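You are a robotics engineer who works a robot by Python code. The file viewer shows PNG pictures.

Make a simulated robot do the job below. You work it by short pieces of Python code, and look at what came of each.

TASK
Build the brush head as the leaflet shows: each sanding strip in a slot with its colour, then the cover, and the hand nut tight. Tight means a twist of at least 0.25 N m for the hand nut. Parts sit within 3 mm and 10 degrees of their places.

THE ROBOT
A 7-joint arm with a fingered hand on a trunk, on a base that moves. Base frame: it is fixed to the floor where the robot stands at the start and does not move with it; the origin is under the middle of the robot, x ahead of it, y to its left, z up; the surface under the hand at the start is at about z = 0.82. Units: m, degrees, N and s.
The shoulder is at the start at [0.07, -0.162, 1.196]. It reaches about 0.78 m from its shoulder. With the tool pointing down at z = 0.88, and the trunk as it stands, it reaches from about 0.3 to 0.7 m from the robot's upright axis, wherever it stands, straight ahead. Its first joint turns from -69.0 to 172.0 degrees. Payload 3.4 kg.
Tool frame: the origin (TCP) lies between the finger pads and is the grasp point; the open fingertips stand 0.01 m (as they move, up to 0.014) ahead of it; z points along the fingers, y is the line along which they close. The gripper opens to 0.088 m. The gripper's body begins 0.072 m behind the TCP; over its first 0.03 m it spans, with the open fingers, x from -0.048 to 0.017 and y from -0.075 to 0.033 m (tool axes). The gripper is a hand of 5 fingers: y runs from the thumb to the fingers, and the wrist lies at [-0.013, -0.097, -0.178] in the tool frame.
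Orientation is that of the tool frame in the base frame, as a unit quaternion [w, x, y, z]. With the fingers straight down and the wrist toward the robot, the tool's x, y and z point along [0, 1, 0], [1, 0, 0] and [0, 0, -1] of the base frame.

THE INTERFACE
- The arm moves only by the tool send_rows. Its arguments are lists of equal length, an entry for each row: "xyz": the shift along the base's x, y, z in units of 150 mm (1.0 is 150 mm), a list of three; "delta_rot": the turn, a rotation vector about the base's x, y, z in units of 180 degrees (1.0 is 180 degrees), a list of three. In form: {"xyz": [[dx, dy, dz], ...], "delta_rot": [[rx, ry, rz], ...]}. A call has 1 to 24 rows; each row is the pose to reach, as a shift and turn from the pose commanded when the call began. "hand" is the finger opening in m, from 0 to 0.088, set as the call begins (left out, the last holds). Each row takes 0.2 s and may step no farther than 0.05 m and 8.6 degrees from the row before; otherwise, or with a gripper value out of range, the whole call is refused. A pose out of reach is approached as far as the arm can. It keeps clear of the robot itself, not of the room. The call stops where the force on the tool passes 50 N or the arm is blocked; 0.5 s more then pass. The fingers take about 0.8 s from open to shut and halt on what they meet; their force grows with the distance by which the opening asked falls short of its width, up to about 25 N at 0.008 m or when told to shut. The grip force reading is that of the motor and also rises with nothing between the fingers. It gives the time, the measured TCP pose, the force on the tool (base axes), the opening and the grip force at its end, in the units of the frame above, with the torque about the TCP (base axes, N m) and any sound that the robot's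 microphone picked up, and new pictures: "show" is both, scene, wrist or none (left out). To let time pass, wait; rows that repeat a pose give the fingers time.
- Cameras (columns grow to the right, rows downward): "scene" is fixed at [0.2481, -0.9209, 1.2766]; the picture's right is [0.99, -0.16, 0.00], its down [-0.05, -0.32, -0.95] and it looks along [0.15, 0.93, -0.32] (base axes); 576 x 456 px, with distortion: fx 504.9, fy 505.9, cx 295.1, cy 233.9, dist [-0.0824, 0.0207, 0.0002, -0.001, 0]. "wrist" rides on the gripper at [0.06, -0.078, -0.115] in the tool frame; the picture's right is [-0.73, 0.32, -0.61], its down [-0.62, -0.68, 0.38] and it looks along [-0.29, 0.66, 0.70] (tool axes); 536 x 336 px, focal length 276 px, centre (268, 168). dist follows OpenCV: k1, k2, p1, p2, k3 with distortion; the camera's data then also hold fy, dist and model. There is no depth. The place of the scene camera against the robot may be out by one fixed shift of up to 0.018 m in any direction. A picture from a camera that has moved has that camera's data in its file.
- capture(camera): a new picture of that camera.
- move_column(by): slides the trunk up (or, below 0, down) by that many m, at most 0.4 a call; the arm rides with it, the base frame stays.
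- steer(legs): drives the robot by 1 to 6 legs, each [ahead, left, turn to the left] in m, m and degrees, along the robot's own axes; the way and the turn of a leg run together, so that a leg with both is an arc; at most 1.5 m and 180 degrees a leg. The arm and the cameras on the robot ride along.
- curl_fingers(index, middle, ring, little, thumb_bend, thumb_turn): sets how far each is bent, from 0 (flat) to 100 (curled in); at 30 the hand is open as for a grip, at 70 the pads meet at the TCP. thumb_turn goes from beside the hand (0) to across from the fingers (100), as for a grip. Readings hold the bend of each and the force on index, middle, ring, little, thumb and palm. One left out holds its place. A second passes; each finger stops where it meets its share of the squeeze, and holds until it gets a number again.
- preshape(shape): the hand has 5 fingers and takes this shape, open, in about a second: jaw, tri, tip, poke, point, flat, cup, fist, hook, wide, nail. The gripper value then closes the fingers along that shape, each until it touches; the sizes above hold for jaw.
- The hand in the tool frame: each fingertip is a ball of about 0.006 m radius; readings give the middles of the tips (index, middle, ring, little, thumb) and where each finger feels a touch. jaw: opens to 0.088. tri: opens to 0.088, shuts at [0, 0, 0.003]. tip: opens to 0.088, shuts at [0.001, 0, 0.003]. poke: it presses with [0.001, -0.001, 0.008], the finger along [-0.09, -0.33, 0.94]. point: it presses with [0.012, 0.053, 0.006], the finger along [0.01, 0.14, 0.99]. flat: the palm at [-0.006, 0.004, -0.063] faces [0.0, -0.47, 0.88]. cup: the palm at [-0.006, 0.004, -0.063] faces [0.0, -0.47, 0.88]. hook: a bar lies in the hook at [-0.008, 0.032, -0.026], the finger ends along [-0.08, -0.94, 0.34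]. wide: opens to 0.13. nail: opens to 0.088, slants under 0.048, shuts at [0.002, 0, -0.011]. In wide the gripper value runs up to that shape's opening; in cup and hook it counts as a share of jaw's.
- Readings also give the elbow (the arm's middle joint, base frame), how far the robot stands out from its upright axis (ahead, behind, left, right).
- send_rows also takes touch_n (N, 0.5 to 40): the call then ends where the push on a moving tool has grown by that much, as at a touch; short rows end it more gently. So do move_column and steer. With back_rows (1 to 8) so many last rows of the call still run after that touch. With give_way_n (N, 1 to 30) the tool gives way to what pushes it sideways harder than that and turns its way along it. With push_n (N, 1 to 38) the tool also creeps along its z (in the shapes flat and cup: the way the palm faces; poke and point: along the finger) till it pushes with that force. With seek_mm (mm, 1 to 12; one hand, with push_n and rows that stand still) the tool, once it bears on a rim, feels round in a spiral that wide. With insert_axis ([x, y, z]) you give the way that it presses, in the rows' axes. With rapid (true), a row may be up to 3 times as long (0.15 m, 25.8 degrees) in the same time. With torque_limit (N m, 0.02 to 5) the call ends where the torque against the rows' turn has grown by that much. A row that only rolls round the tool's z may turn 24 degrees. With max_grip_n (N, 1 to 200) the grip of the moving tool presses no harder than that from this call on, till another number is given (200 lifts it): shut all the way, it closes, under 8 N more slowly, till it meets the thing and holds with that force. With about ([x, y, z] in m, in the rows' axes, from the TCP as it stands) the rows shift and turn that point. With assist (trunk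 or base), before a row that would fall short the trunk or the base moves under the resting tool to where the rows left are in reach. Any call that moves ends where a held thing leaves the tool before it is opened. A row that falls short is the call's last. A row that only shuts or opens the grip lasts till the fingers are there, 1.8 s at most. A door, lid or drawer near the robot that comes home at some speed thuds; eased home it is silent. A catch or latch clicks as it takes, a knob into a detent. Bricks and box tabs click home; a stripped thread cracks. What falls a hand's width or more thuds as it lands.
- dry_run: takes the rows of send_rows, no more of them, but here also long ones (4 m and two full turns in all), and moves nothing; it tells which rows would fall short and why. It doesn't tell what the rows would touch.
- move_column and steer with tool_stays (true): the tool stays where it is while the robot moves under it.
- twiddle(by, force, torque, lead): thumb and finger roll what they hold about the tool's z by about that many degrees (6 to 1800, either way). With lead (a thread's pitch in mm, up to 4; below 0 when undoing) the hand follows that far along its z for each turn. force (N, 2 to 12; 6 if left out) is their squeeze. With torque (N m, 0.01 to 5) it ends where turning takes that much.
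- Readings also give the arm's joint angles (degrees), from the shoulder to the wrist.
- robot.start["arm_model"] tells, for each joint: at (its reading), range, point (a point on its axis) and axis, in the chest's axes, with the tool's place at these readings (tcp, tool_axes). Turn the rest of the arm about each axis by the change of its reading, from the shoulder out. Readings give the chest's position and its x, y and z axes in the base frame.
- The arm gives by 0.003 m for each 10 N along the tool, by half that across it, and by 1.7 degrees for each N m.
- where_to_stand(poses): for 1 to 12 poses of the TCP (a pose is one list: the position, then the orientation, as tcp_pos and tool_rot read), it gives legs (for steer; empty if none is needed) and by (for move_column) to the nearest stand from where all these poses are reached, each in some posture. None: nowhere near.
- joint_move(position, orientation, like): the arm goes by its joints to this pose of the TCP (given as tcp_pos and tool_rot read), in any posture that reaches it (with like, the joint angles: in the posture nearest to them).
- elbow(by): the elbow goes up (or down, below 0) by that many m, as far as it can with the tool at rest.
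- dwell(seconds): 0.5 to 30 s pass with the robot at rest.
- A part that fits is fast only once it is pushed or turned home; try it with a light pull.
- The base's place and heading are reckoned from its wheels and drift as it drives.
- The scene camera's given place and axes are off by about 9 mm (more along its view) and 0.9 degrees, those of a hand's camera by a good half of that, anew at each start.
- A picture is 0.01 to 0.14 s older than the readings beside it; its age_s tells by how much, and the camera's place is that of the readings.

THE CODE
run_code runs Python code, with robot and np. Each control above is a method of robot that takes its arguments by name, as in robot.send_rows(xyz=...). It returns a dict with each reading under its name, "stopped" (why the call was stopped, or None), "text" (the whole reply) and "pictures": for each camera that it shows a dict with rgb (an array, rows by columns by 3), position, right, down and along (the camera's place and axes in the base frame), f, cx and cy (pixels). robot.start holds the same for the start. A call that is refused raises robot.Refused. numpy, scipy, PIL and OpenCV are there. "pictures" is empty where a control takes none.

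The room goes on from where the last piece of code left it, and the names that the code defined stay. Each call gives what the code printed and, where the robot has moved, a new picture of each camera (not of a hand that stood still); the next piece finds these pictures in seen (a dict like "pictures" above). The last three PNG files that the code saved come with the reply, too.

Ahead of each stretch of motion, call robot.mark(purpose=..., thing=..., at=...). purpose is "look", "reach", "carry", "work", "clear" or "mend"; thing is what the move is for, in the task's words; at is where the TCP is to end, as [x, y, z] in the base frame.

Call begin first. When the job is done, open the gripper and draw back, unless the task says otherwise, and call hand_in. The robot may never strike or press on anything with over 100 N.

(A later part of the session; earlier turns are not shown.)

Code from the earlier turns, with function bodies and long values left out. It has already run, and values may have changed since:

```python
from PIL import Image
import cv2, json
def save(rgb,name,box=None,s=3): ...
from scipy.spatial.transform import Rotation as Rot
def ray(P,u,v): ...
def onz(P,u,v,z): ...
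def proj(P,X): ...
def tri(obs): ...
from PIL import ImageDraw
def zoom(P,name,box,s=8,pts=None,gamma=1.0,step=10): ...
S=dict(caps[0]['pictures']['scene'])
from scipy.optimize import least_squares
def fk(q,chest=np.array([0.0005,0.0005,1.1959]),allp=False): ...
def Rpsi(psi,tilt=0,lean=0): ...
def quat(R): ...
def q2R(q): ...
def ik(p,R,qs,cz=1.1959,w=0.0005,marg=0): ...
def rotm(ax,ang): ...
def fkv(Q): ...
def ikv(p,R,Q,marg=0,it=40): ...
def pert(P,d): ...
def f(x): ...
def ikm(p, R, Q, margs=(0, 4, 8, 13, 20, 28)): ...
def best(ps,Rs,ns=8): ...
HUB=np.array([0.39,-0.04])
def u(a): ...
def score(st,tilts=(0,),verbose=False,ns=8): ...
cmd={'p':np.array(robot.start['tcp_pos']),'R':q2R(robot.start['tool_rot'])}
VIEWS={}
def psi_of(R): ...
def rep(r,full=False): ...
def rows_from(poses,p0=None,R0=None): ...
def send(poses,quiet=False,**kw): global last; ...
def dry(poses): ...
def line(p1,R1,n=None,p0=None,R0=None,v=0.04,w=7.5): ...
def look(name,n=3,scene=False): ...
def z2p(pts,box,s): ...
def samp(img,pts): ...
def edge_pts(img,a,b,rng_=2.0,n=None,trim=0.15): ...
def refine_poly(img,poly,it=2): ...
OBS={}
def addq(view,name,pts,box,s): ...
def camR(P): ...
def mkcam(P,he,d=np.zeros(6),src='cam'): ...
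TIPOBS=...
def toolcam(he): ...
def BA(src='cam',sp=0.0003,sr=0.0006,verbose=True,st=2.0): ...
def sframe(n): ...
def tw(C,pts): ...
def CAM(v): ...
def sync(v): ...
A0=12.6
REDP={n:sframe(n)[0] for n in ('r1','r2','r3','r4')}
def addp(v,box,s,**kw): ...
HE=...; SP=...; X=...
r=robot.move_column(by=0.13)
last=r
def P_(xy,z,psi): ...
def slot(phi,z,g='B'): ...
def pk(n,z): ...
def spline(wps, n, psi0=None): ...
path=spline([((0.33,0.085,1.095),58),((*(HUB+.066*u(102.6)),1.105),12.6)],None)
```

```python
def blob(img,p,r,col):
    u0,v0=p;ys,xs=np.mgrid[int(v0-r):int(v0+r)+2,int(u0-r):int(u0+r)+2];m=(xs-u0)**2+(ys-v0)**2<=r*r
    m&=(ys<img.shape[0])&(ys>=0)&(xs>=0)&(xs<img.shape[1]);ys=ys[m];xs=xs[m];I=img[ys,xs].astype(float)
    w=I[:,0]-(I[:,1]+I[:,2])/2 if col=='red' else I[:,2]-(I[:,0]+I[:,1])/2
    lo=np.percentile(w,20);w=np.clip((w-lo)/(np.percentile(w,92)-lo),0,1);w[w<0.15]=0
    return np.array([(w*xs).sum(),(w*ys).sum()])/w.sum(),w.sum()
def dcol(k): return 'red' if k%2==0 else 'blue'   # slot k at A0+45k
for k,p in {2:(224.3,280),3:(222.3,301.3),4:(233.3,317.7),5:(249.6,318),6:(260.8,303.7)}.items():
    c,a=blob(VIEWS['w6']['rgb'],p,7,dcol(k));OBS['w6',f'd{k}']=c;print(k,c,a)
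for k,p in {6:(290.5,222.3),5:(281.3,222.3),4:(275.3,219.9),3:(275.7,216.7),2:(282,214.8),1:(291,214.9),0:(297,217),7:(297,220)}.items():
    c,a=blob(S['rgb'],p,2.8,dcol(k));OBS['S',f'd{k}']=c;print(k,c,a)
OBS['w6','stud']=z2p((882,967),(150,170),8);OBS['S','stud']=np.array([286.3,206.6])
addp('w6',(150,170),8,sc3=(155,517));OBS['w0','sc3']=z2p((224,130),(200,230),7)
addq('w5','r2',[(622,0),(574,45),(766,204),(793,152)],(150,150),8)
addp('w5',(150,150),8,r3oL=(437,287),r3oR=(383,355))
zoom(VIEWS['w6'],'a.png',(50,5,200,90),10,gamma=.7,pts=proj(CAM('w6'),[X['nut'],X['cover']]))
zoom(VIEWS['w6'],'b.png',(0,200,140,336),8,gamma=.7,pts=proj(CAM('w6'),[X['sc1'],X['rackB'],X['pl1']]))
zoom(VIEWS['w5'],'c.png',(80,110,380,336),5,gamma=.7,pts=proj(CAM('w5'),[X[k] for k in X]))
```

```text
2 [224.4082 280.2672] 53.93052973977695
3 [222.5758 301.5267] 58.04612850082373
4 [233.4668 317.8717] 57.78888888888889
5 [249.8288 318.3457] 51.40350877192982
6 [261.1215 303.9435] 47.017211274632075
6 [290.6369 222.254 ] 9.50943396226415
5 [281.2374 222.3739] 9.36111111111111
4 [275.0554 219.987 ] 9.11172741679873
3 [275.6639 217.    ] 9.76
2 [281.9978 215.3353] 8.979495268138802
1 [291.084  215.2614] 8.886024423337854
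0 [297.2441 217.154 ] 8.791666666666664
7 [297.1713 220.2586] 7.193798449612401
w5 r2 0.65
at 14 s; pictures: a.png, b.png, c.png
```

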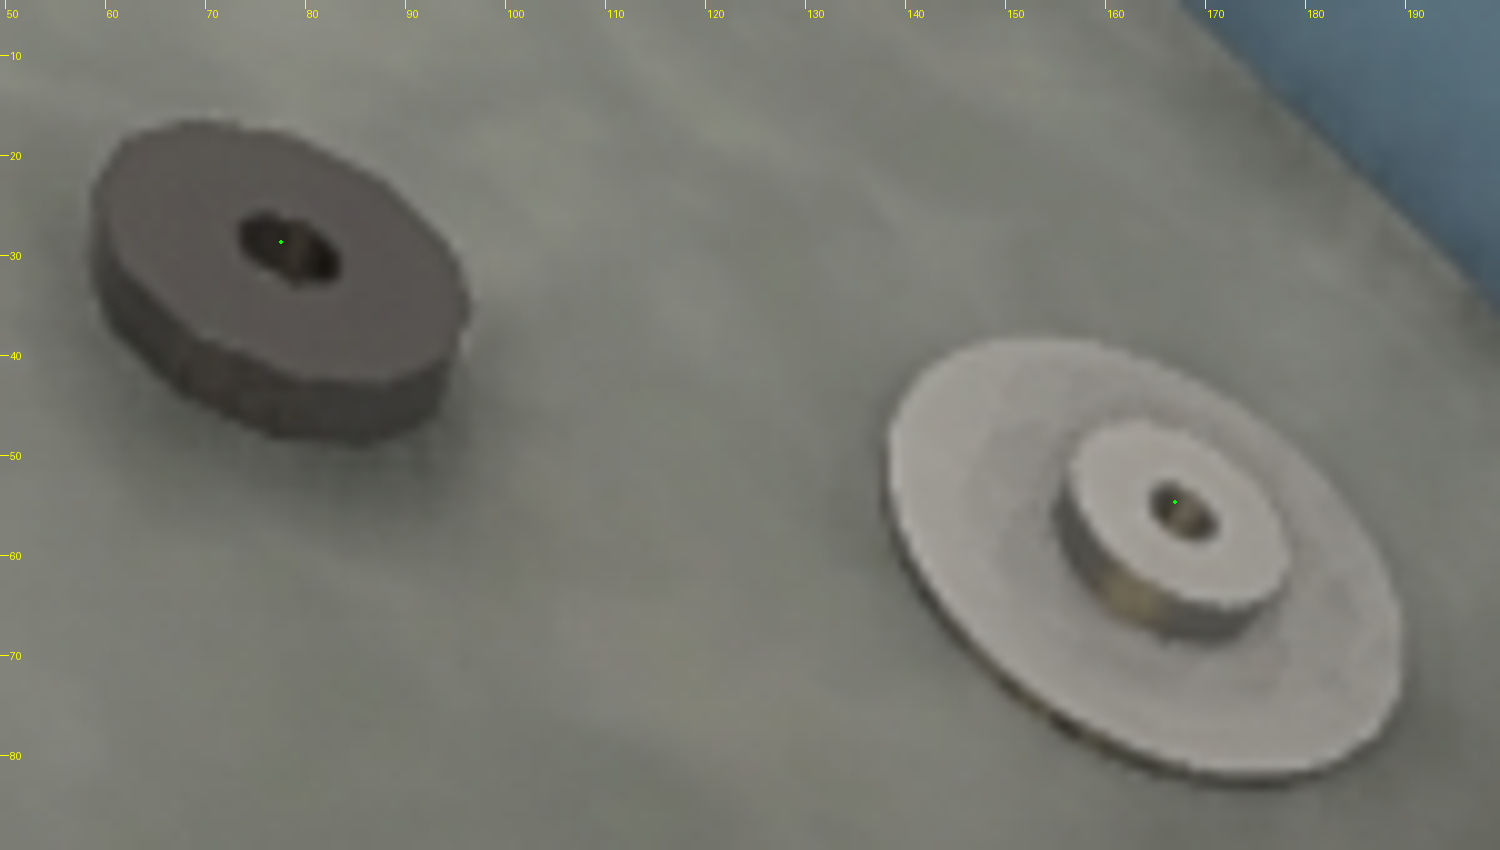

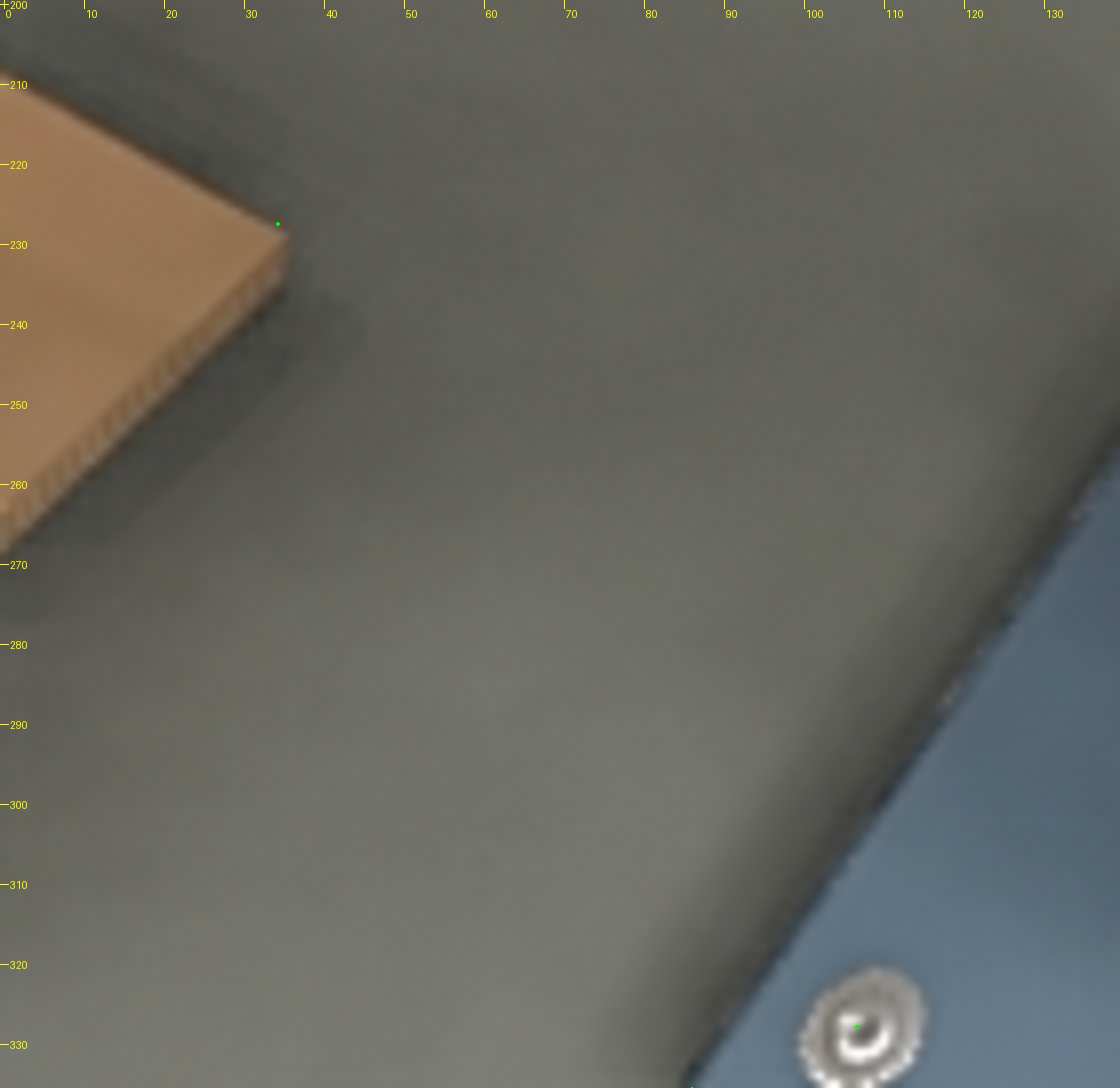

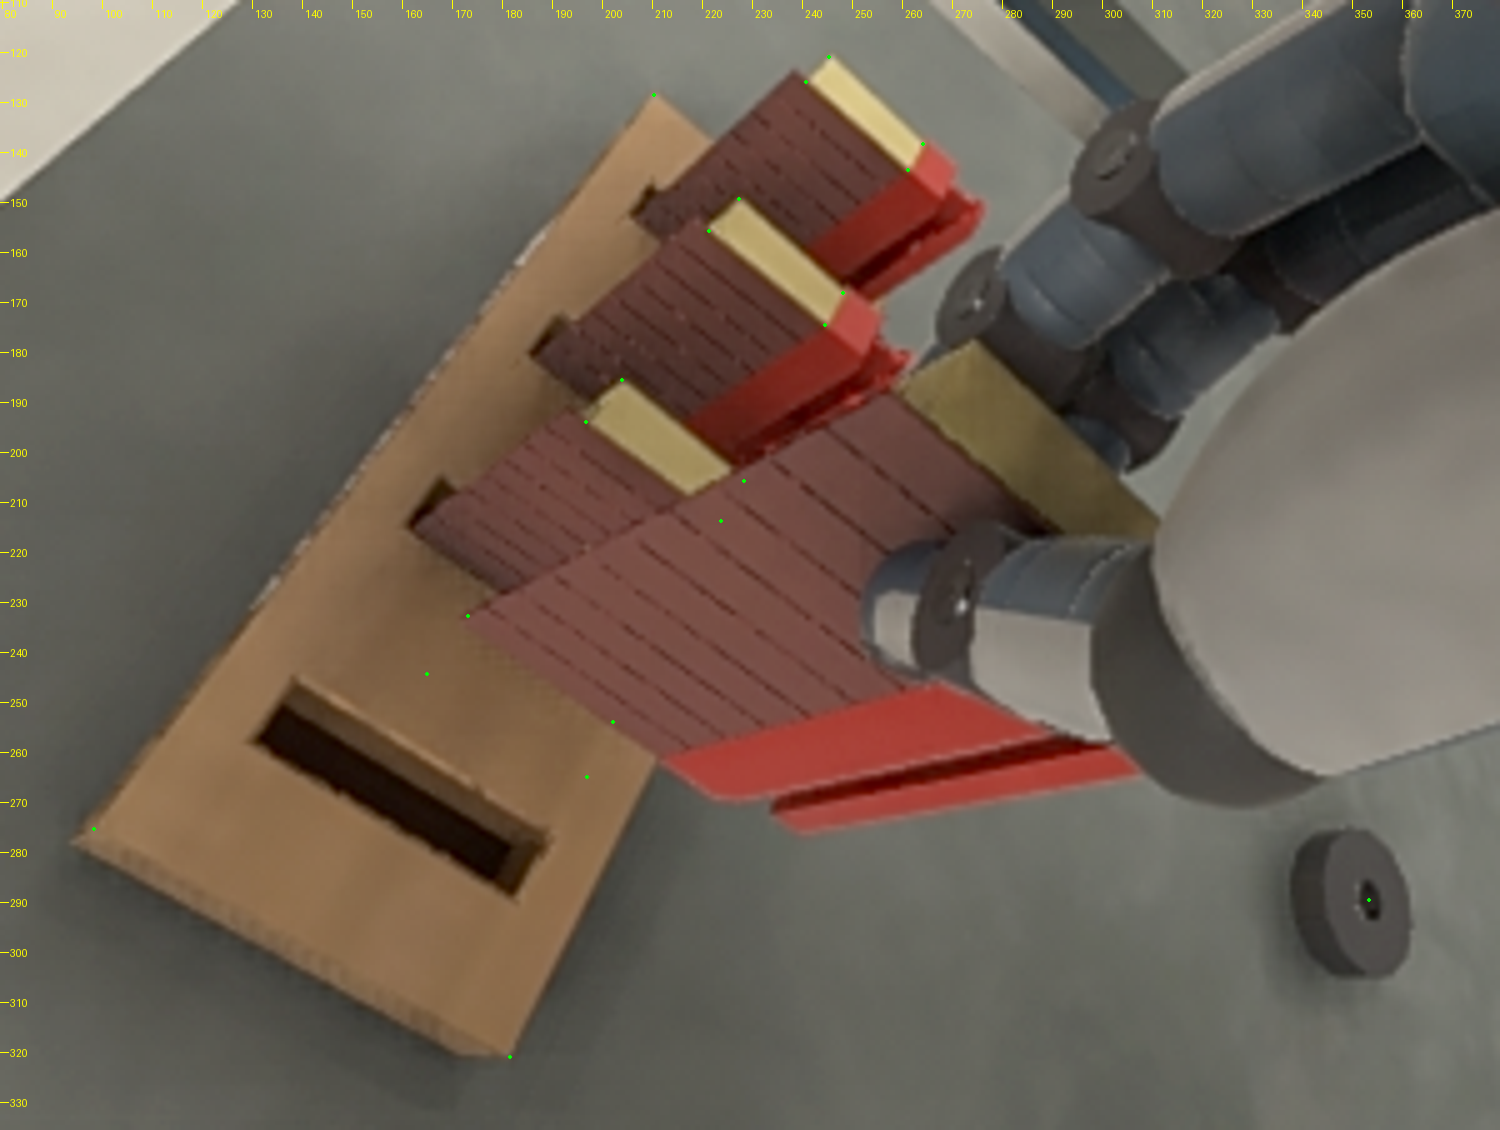

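```python
addp('w6',(50,5),10,nut=(290,250),cover=(1183,512));addp('w6',(0,200),8,rackB=(291,235),sc1=(863,1029))
addp('w5',(80,110),5,nut=(1368,900),rackB=(511,1054),rackC=(656,92))
addq('w5','r1',[(831,57),(808,82),(910,169),(925,145)],(80,110),5)
def BA(sp=0.0008,sr=0.0012,verbose=True,st=2.0):
    vs=sorted({v for v,k in OBS if v!='S'});ks=[k for k in sorted({k for v,k in OBS}) if sum((v,k) in OBS for v in vs+['S'])>1 and not(k[0]=='d' or k=='stud')]
    X0=np.array([tri([(VIEWS[v],*OBS[v,k]) for v in vs+['S'] if (v,k) in OBS])[0] for k in ks])
    ka=ks+[f'd{k}' for k in range(8)]+['stud']
    idx={v:[i for i,k in enumerate(ka) if (v,k) in OBS] for v in vs+['S']};ob={v:np.array([OBS[v,ka[i]] for i in idx[v]]) for v in idx}
    sg={v:np.array([0.15 if ka[i][0]=='d' else 0.45 for i in idx[v]])[:,None] for v in idx}
    vs=[v for v in vs if idx[v]]
    def un(x):
        h=x[15:21];a=h[3]+np.arange(8)*np.pi/4
        Xa=np.r_[x[21+6*len(vs):].reshape(-1,3),np.c_[h[0]+h[4]*np.cos(a),h[1]+h[4]*np.sin(a),np.full(8,h[2])],[[h[0],h[1],h[2]+h[5]]]]
        return x[:9],x[9:15],x[21:21+6*len(vs)].reshape(-1,6),Xa,h
    def f(x):
        he,s,D,X,h=un(x);r=[]
        for v,d in zip(vs,D): r.append(((proj(mkcam(VIEWS[v],he,d),X[idx[v]])-ob[v])/sg[v]).ravel())
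        r.append(((proj(pert(S,s),X[idx['S']])-ob['S'])/(sg['S']+.1)).ravel())
        r.append((proj(toolcam(he),[a for a,b in TIPOBS])-[b for a,b in TIPOBS]).ravel()/st)
        r+=[he/np.r_[[.004]*3,[.006]*3,.003,.5,.5],s/np.r_[[.015]*3,[.01]*3],(D/np.r_[[sp]*3,[sr]*3]).ravel()]
        return np.concatenate(r)
    r=least_squares(f,np.r_[HE,SP,.39,-.04,.978,.22,.023,.024,np.zeros(6*len(vs)),X0.ravel()],loss='soft_l1',x_scale='jac');he,s,D,X,h=un(r.x)
    if verbose:
        sd=np.sqrt(np.diag(np.linalg.inv(r.jac.T@r.jac)))
        print('cost',r.cost,'n',len(r.fun)-len(r.x),'\nhe',he,'\nsd',sd[:9],'\ns',s,'\nhub',h,np.degrees(h[3]),sd[15:21]);print({v:(d[:3]*1000).round(1).tolist() for v,d in zip(vs,D)})
    return he,s,dict(zip(vs,D)),dict(zip(ka,X)),h
HE,SP,DV,X,HB=BA();S1=pert(S,SP)
def rect(C,org,e1,e2,name,half=(0.05,0.05),res=0.0001,gamma=.8,lines=None):
    a=np.arange(-half[0],half[0],res);b=np.arange(half[1],-half[1],-res);A,B=np.meshgrid(a,b)
    uv=proj(C,org+A.reshape(-1,1)*e1+B.reshape(-1,1)*e2).astype(np.float32).reshape(A.shape+(2,))
    im=cv2.remap(C['rgb'],uv[...,0],uv[...,1],cv2.INTER_CUBIC);im=Image.fromarray((255*(im/255.)**gamma).astype(np.uint8));d=ImageDraw.Draw(im)
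    for m in range(-200,201,5):
        x=(m/1000+half[0])/res;y=(half[1]-m/1000)/res
        d.line([x,0,x,8],fill=(255,255,0));d.text((x+2,8),str(m),fill=(255,255,0));d.line([0,y,8,y],fill=(255,255,0));d.text((10,y-5),str(m),fill=(255,255,0))
    for L in lines or []: d.line([((p[0]+half[0])/res,(half[1]-p[1])/res) for p in L],fill=(0,255,0))
    im.save(name)
HA=np.degrees(HB[3])
rect(CAM('w6'),HB[:3],np.r_[u(HA),0],np.r_[u(HA+90),0],'a.png',res=0.00008,lines=[[(-.05,0),(.05,0)],[(0,-.05),(0,.05)],[(-.05,-.05),(.05,.05)],[(-.05,.05),(.05,-.05)]])
for k in ('sc1','sc2','sc3','nut','cover','r4iL','r3iL'):print(k,X[k])
```

```text
w5 r1 0.19
cost 28.518798032070407 n 162 
he [-0.0005  0.0005  0.0078  0.0049 -0.0021  0.0072  0.0012 -0.1056 -0.0114] 
sd [0.0009 0.001  0.0013 0.0027 0.0023 0.005  0.0026 0.4511 0.4434] 
s [ 0.0157 -0.0347 -0.0028 -0.0147 -0.0009  0.0019] 
hub [ 0.3924 -0.0466  0.9749  0.2201  0.0227  0.0257] 12.611602239784917 [0.0013 0.0013 0.0023 0.0057 0.0002 0.0008]
{'w0': [0.3, -0.4, 0.2], 'w1': [-0.1, -0.0, -0.0], 'w2': [-1.0, -0.3, -0.2], 'w3': [0.6, 0.8, 0.0], 'w5': [-0.1, -0.3, 0.1], 'w6': [-0.0, 0.5, 0.0]}
sc1 [ 0.3201 -0.0004  0.8318]
sc2 [ 0.3461 -0.118   0.8308]
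sc3 [0.4381 0.0261 0.8311]
nut [0.5453 0.3323 0.8392]
cover [0.6533 0.2559 0.8357]
r4iL [0.2919 0.1544 0.9249]
r3iL [0.2809 0.2049 0.9255]
at 14 s; pictures: a.png
```

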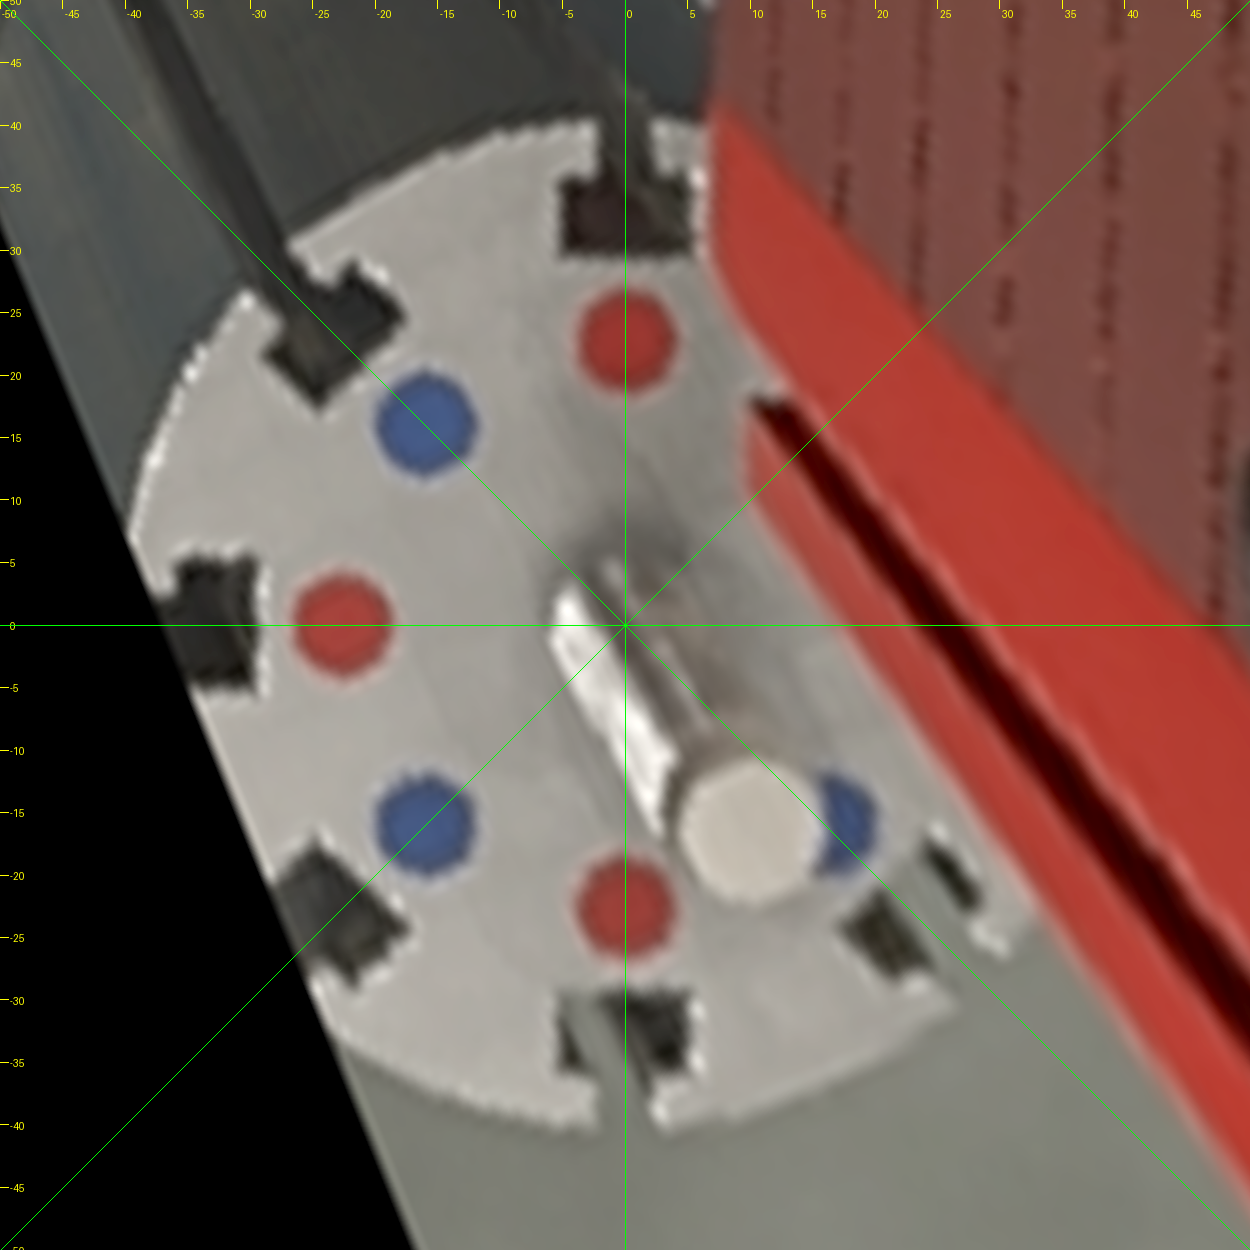

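```python
def rackpose(n):
    i,o=sframe(n);return i,np.c_[np.r_[u(A0),0],np.r_[u(A0+90),0],[0,0,1]]
i,F=rackpose('r4');C=CAM('w3');print(C['tR'].T@(i-C['tp']),C['tR'].T@F)
ez=np.array([0,0,1.])
rect(CAM('w2'),i-0.0055*F[:,1]-0.05*ez,F[:,0],ez,'a.png',half=(0.045,0.06))
ps=C['tR'].T@(i-C['tp']);Rs=C['tR'].T@F;ps[1]=-0.0012
TC=toolcam(HE);TC['rgb']=VIEWS['w6']['rgb']
rect(TC,ps+Rs@[0,-0.0055,-0.05],Rs[:,0],Rs[:,2],'b.png',half=(0.045,0.06))
rect(CAM('w1'),i,F[:,0],F[:,1],'c.png',half=(0.04,0.015),res=0.00005)
print(last['fingertips'],last['touch'])
```

```text
[-0.0141  0.0007 -0.014 ] [[-1.      0.0013  0.0019]
 [ 0.0013  1.      0.0011]
 [-0.0019  0.0011 -1.    ]]
[[0.008, 0.008, 0.0031], [-0.0063, 0.0084, 0.0027], [-0.0205, -0.0043, -0.0546], [-0.0316, -0.005, -0.0594], [0.0009, -0.0111, 0.0024]] [[0.008, 0.0047, 0.0036], [-0.0067, 0.0036, 0.0036], None, None, [0.0006, -0.0078, 0.002]]
at 14 s; pictures: a.png, b.png, c.png
```

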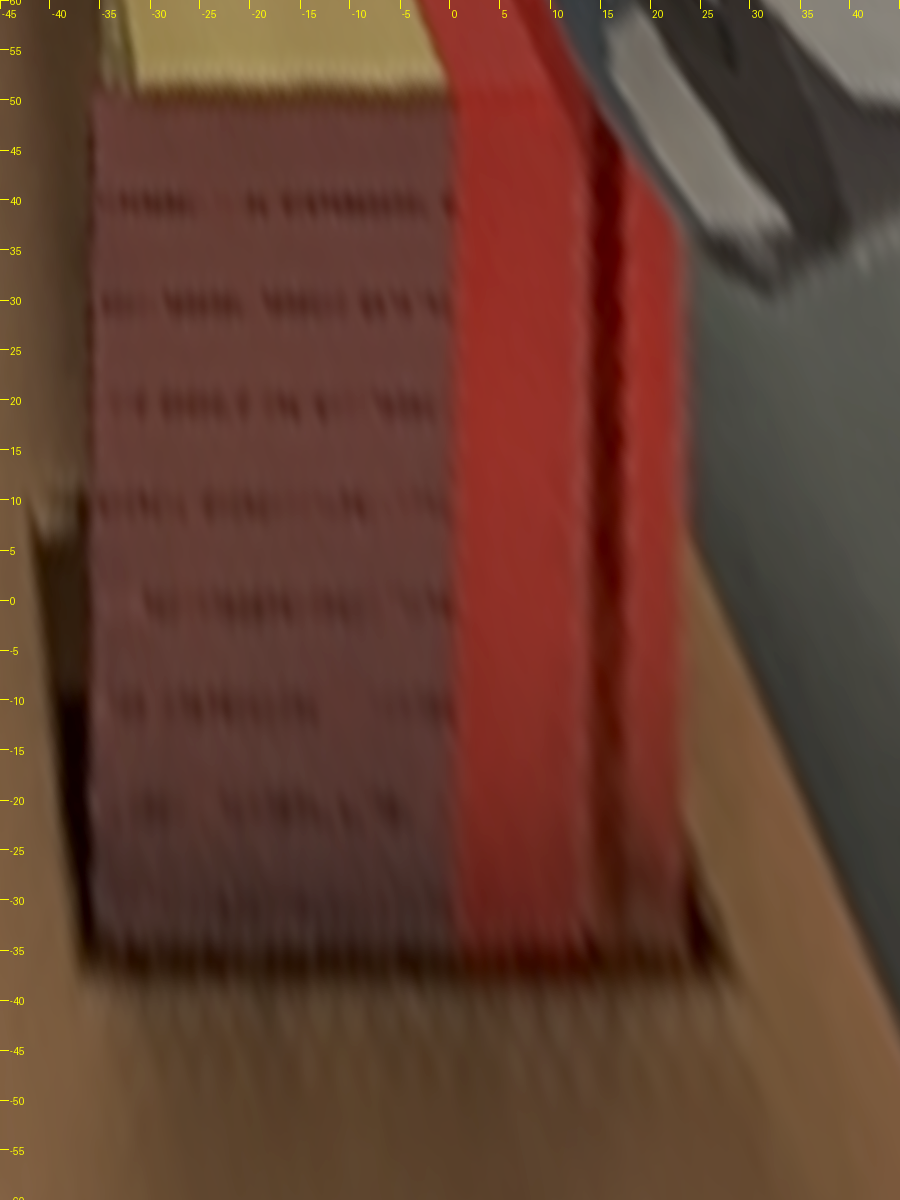

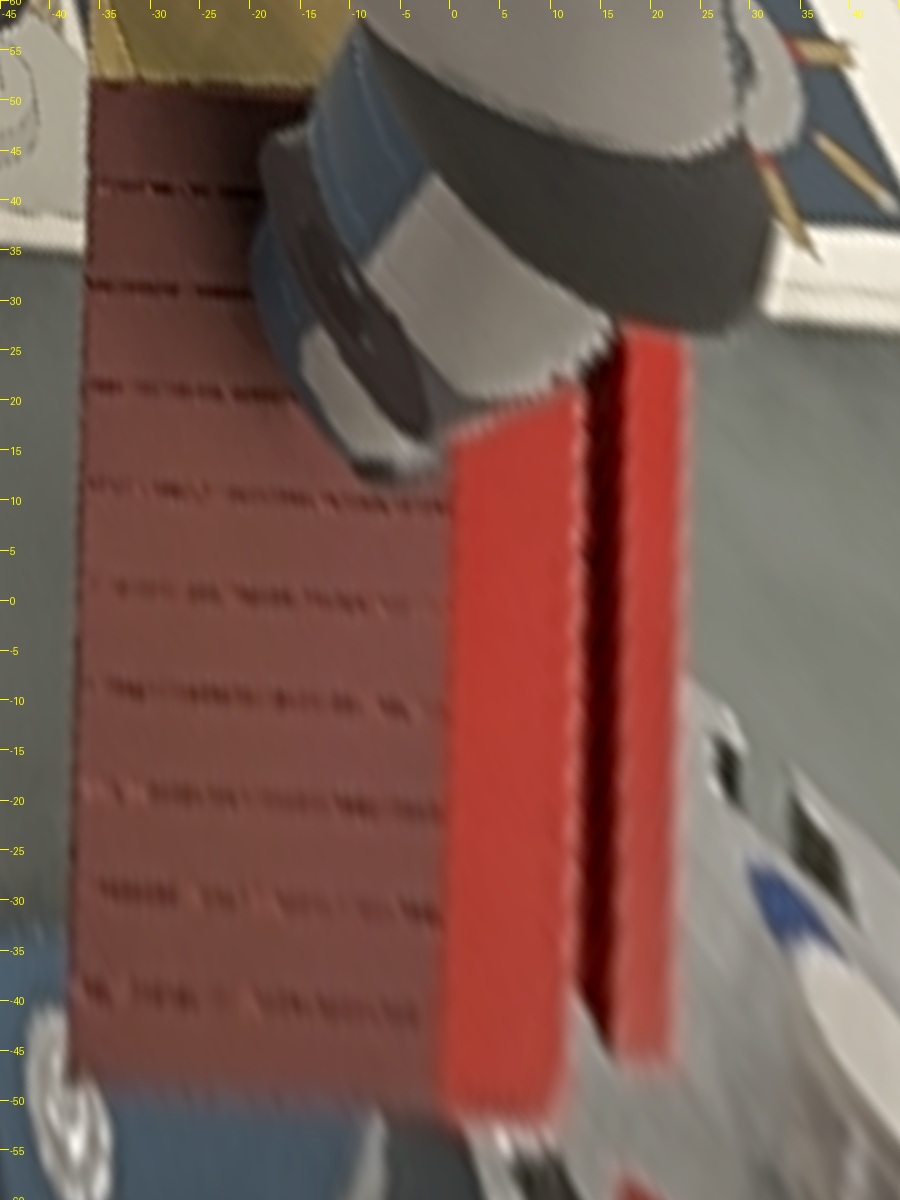

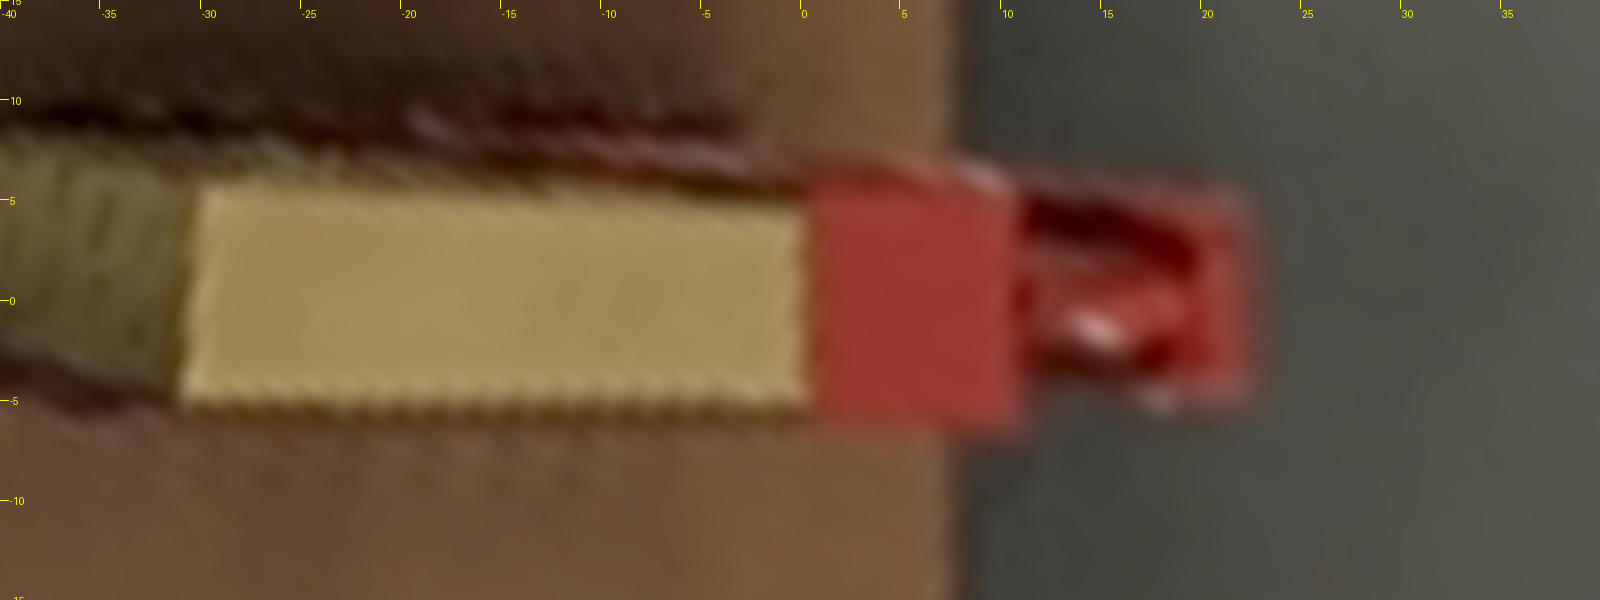

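```python
G=dict(c=0.0355,yc=0.0056,hw=0.006,f0=0.018,f1=0.023,fw=0.0045,nw=0.0015,H=0.100,yl=0.0305,yL=0.006,yL0=0.0048)
def sedges(g):
    return dict(
     outer=([-g['c'],-g['yc'],0],[-g['c'],-g['yc'],-g['H']]),
     bottom=([-g['c'],-g['yc'],-g['H']],[0,-g['yc'],-g['H']]),
     top=([-g['yl'],-g['yc']+.0005,0],[0,-g['yc']+.0005,0]),
     topL=([-g['yl'],g['yL'],0],[0,g['yL0'],0]),
     hold=([0,-g['hw'],0],[0,-g['hw'],-g['H']]),
     f0=([g['f0'],-g['fw'],0],[g['f0'],-g['fw'],-g['H']]),
     f1=([g['f1'],-g['fw'],0],[g['f1'],-g['fw'],-g['H']]),
     neck=([g['f0'],-g['nw'],0],[g['f0'],-g['nw'],-g['H']]),
     yin=([0,-0.004,0],[0,0.004,0]))
def seg(e,a,b): e=np.array(e,float);return np.array([e[0]+(e[1]-e[0])*a,e[0]+(e[1]-e[0])*b])
HANDE=dict(outer=(.03,.9),bottom=(.2,.95),top=(.1,.5),topL=(.08,.85),hold=(.45,.95),f0=(.35,.85),f1=(.3,.87),neck=(.37,.85))
def setpose(p,R,d): return p+R@d[:3],R@Rot.from_rotvec(d[3:]).as_matrix()
def measure(C,p,R,g,E,rng_=1.75,edges=sedges):
    out=[];ed=edges(g)
    for k,(a,b) in E.items():
        uv=proj(C,p+seg(ed[k],a,b)@R.T);pts,w=edge_pts(C['rgb'],uv[0],uv[1],rng_,trim=0,n=max(4,int(np.linalg.norm(uv[1]-uv[0])/2)))
        out.append((k,pts[w>14]))
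    return out
def eres(C,p,R,g,ms,edges=sedges):
    ed=edges(g);r=[]
    for k,pts in ms:
        uv=proj(C,p+np.array(ed[k])@R.T);t=(uv[1]-uv[0]);t/=np.linalg.norm(t);r.append((pts-uv[0])@np.array([-t[1],t[0]]))
    return np.concatenate(r)
items=[]
rp=np.r_[[.0006]*3,.004,.004,.006]
items.append((CAM('w2'),*rackpose('r4'),dict(outer=(.03,.7),top=(.1,.9),topL=(.1,.9),hold=(.05,.7),f0=(.15,.65),f1=(.2,.65),neck=(.15,.65),yin=(0,1)),rp))
items.append((CAM('w2'),*rackpose('r3'),dict(outer=(.2,.7),top=(.1,.9),topL=(.1,.9),hold=(.05,.6),f0=(.12,.6),f1=(.12,.65),neck=(.12,.6),yin=(0,1)),rp))
items.append((CAM('w1'),*rackpose('r1'),dict(outer=(.1,.65),top=(.1,.9),topL=(.1,.9),hold=(.05,.7),f1=(.12,.65),yin=(0,1)),rp))
items.append((CAM('w5'),*rackpose('r2'),dict(outer=(.25,.6),top=(.1,.9),topL=(.1,.9),hold=(.05,.6),yin=(0,1)),rp))
items.append((TC,ps,Rs,HANDE,np.r_[.001,.001,.001,.03,.03,.03]))
gk=list(G);g=dict(G);D=np.zeros((len(items),6));D[-1,4]=0.018
for it in range(5):
    MS=[measure(C,*setpose(p,R,d),g,E) for (C,p,R,E,_),d in zip(items,D)]
    def f(x):
        g=dict(zip(gk,x[:len(gk)]));D=x[len(gk):].reshape(-1,6)
        r=[eres(C,*setpose(p,R,d),g,ms)/0.6 for (C,p,R,E,_),d,ms in zip(items,D,MS)]+[d/it_[4] for d,it_ in zip(D,items)]
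        r.append(np.array([(g[k]-G[k])/(0.0001 if k in('H','hw') else .0004 if k in('fw','nw','yc') else 0.002) for k in gk]))
        return np.concatenate(r)
    r=least_squares(f,np.r_[[g[k] for k in gk],D.ravel()],loss='soft_l1',x_scale='jac');g=dict(zip(gk,r.x[:len(gk)]));D=r.x[len(gk):].reshape(-1,6)
print({k:round(v*1000,2) for k,v in g.items()},r.cost,len(r.fun));print(np.c_[D[:,:3]*1000,np.degrees(D[:,3:])].round(2))
p_,R_=setpose(ps,Rs,D[-1])
def wire(C,p,R,g,edges=sedges): return np.concatenate([proj(C,p+np.linspace(*e,25)@R.T) for e in edges(g).values()])
zoom(TC,'a.png',(160,170,320,290),9,pts=wire(TC,p_,R_,g),gamma=.8)
C=CAM('w6');zoom(VIEWS['w6s'],'b.png',(250,125,300,200),14,pts=wire(S1,C['tp']+C['tR']@p_,C['tR']@R_,g)[::3],gamma=.8)
C=CAM('w5');zoom(VIEWS['w5s'],'c.png',(200,145,260,220),14,pts=wire(S1,C['tp']+C['tR']@p_,C['tR']@R_,g)[::3],gamma=.8)
```

```text
{'c': np.float64(35.92), 'yc': np.float64(5.44), 'hw': np.float64(6.01), 'f0': np.float64(18.51), 'f1': np.float64(24.04), 'fw': np.float64(4.3), 'nw': np.float64(1.5), 'H': np.float64(99.99), 'yl': np.float64(30.49), 'yL': np.float64(6.32), 'yL0': np.float64(4.86)} 41.232742324049546 577
[[ 0.3   0.12 -0.18 -0.01  0.11 -0.05]
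 [-0.09 -0.01  0.08  0.04  0.01 -0.16]
 [-0.25  0.19  0.02  0.06  0.08  0.02]
 [-0.04  0.07  0.03  0.05  0.03  0.  ]
 [ 0.16 -0.3  -0.21 -0.26  1.49 -1.6 ]]
at 14 s; pictures: a.png, b.png, c.png
```

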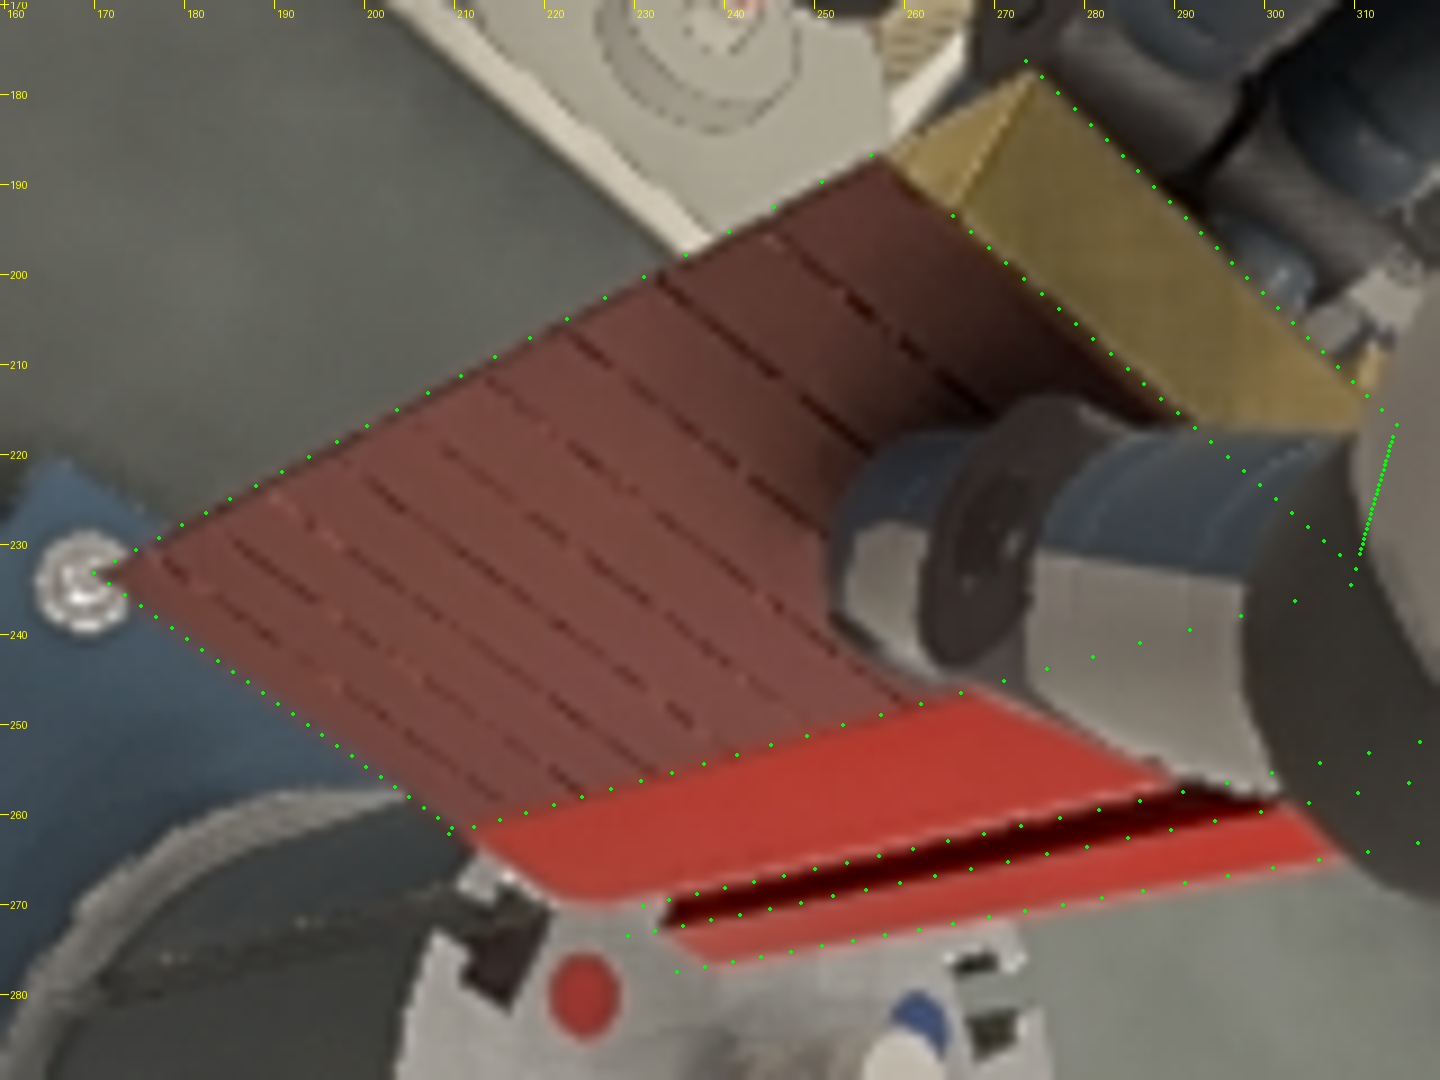

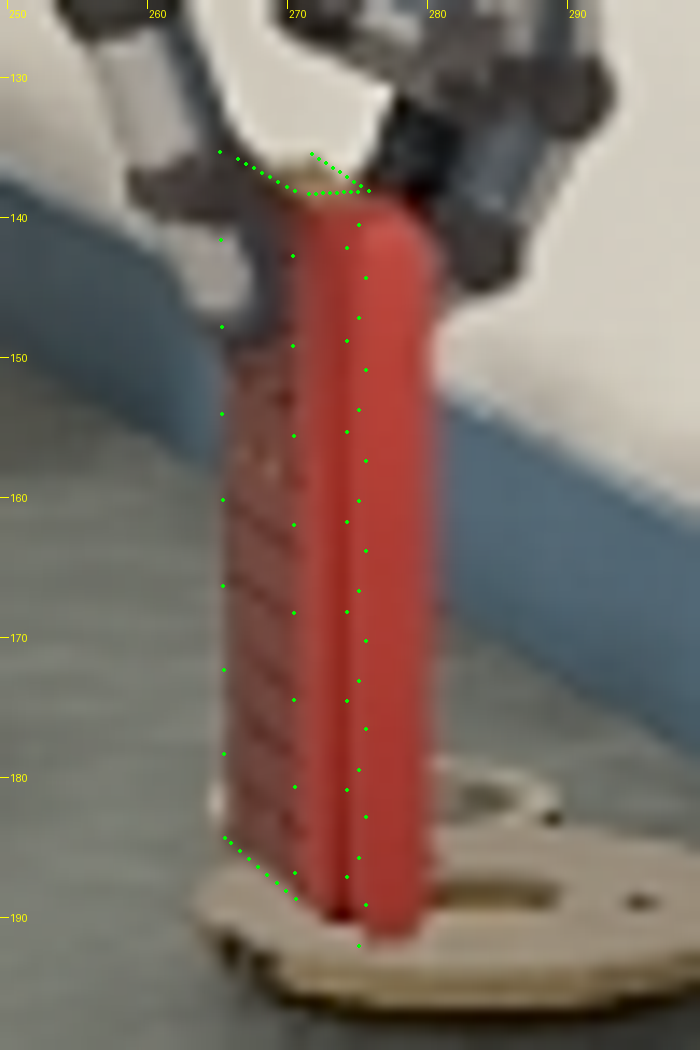

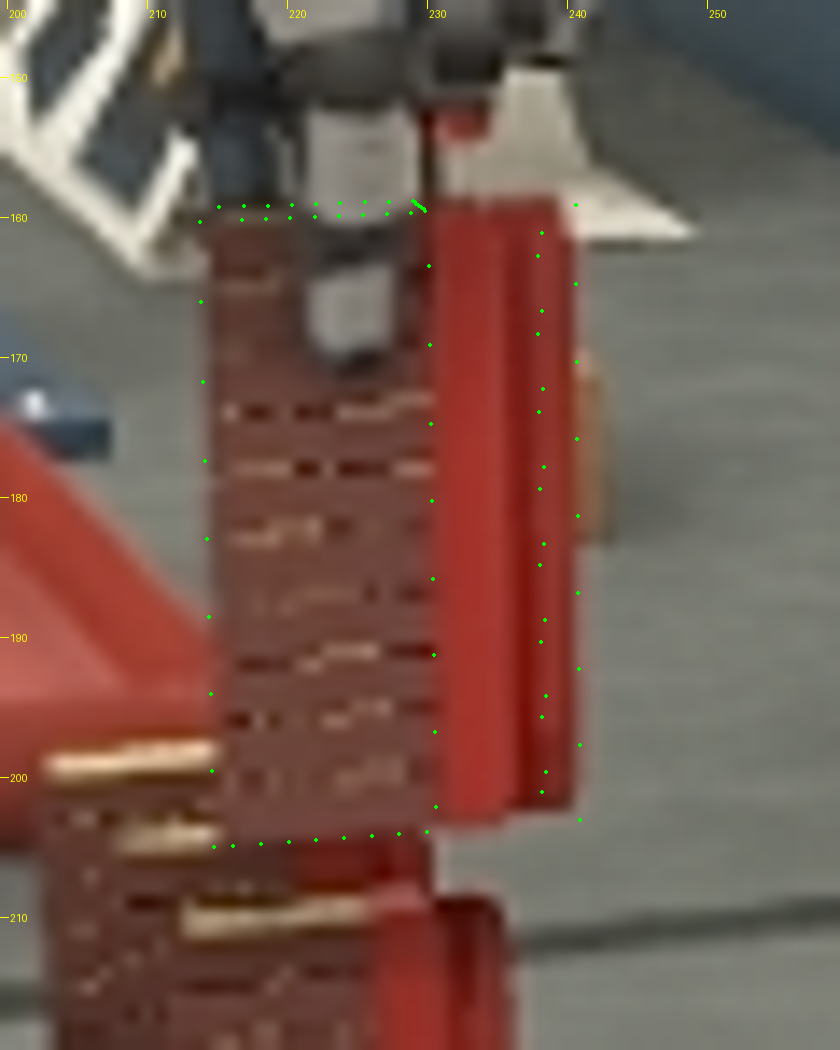

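```python
GG={k:float(v) for k,v in g.items()};FC=0.02125;RS=0.03275
INH=[p_,R_]
def fit_hand(v,p0=None,R0=None,E=None,sig=np.r_[.001,.0007,.001,.03,.03,.03],show=None,edges=sedges,it=6):
    T=toolcam(HE);T['rgb']=VIEWS[v]['rgb'];p0=INH[0] if p0 is None else p0;R0=INH[1] if R0 is None else R0;E=E or HANDE;d=np.zeros(6)
    for k in range(it):
        ms=measure(T,*setpose(p0,R0,d),GG,E,3.0 if k<2 else 1.75,edges)
        r=least_squares(lambda d:np.r_[eres(T,*setpose(p0,R0,d),GG,ms,edges)/0.5,d/sig],d,loss='soft_l1',x_scale='jac');d=r.x
    p,R=setpose(p0,R0,d);e=eres(T,p,R,GG,ms,edges)
    print('hand fit d',np.r_[d[:3]*1000,np.degrees(d[3:])].round(2),'rms',e.std().round(2),len(e),'foot',((p+R@[FC,0,-.1])*1000).round(1))
    if show: zoom(T,show,(150,160,330,336),7,pts=wire(T,p,R,GG,edges),gamma=.8)
    return p,R
def slotframe(k,h):
    a=np.degrees(HB[3])+45*k;x=np.r_[-u(a),0];z=np.array([0,0,1.])
    return HB[:3]+np.r_[(RS+FC)*u(a),0.1+h],np.c_[x,np.cross(z,x),z]
def toolfor(k,h):
    p,R=slotframe(k,h);Rt=R@INH[1].T;return p-Rt@INH[0],Rt
def dots(v,ks=range(8),C=None):
    C=C or CAM(v);img=VIEWS[v]['rgb'];out=[]
    for k in ks:
        P3=X[f'd{k}'];p=proj(C,P3)[0]
        ring=proj(C,P3+0.004*np.c_[np.cos(np.linspace(0,6.28,24)),np.sin(np.linspace(0,6.28,24)),np.zeros(24)]);area=cv2.contourArea(ring.astype(np.float32));rad=np.linalg.norm(ring-p,axis=1).max()
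        if not(rad+2<p[0]<535-rad-2 and rad+2<p[1]<335-rad-1): continue
        c=p
        for _ in range(3): c,a=blob(img,c,rad+2.0,dcol(k))
        I=samp(img,c[None])[0];sat=(I[0]-(I[1]+I[2])/2) if k%2==0 else (I[2]-(I[0]+I[1])/2)
        ok=np.isfinite(c).all() and 0.9<a/area<1.22 and sat>25 and np.linalg.norm(c-p)<5
        print(' dot',k,(c-p).round(2),'area %.2f'%(a/area),ok)
        if ok: OBS[v,f'd{k}']=c;out.append(k)
    return out
def offs(v,k):
    C=CAM(v);p,R=slotframe(k,0);sp=C['tp']+C['tR']@INH[0];sR=C['tR']@INH[1]
    e=R.T@(sp+sR@[FC,0,-.1]-(p+R@[FC,0,-.1]));a=np.degrees(Rot.from_matrix(R.T@sR).as_rotvec())
    print('foot in slot frame mm (inward, side, up)',(e*1000).round(2),'deg',a.round(2));return e
sync('w6');offs('w6',2)
p,R=toolfor(2,0.005);print(p,psi_of(R))
send(line(p,R,2));look('w7',scene=True)
INH=list(fit_hand('w7',show='a.png'));dots('w7');offs('w7',2)
```

```text
actual-cmd mm [-0.   0.5  0. ] deg [ 0.01  0.   -0.01]
foot in slot frame mm (inward, side, up) [-6.2  -4.82 44.27] deg [-0.22  1.1  -1.54]
[0.3787 0.0199 1.0657] 14.143753382371237
t 14.7 stop None p [0.3807, 0.0204, 1.0644] psi 14.2 z [ 0.007 -0.021 -1.   ] F [-0.6, 0.7, -0.8] T [0.01, -0.03, 0.01] w 0.0053 g 20.0 ff [9.0, 10.4, 0.0, 0.1, 19.4, 0.0] q [106.7, 12.4, -127.4, 134.4, -139.2, 72.0, -56.8]
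hand fit d [ 0.03  0.05 -0.15 -0.04 -0.   -0.23] rms 0.2 190 foot [-33.1  -2.7  86.8]
 dot 0 [0.47 0.45] area 1.41 False
 dot 1 [0.28 2.91] area 0.84 False
 dot 2 [ 1.65 -2.77] area 1.24 False
 dot 3 [ 1.34 -0.34] area 0.94 True
 dot 4 [ 1.34 -0.25] area 0.95 True
 dot 5 [ 1.28 -0.28] area 0.92 True
 dot 6 [ 1.17 -0.11] area 0.94 True
 dot 7 [ 1.76 -3.42] area 0.54 False
foot in slot frame mm (inward, side, up) [0.21 0.55 3.13] deg [-0.37  0.12 -0.2 ]
at 15 s; pictures: scene, wrist, a.png
```

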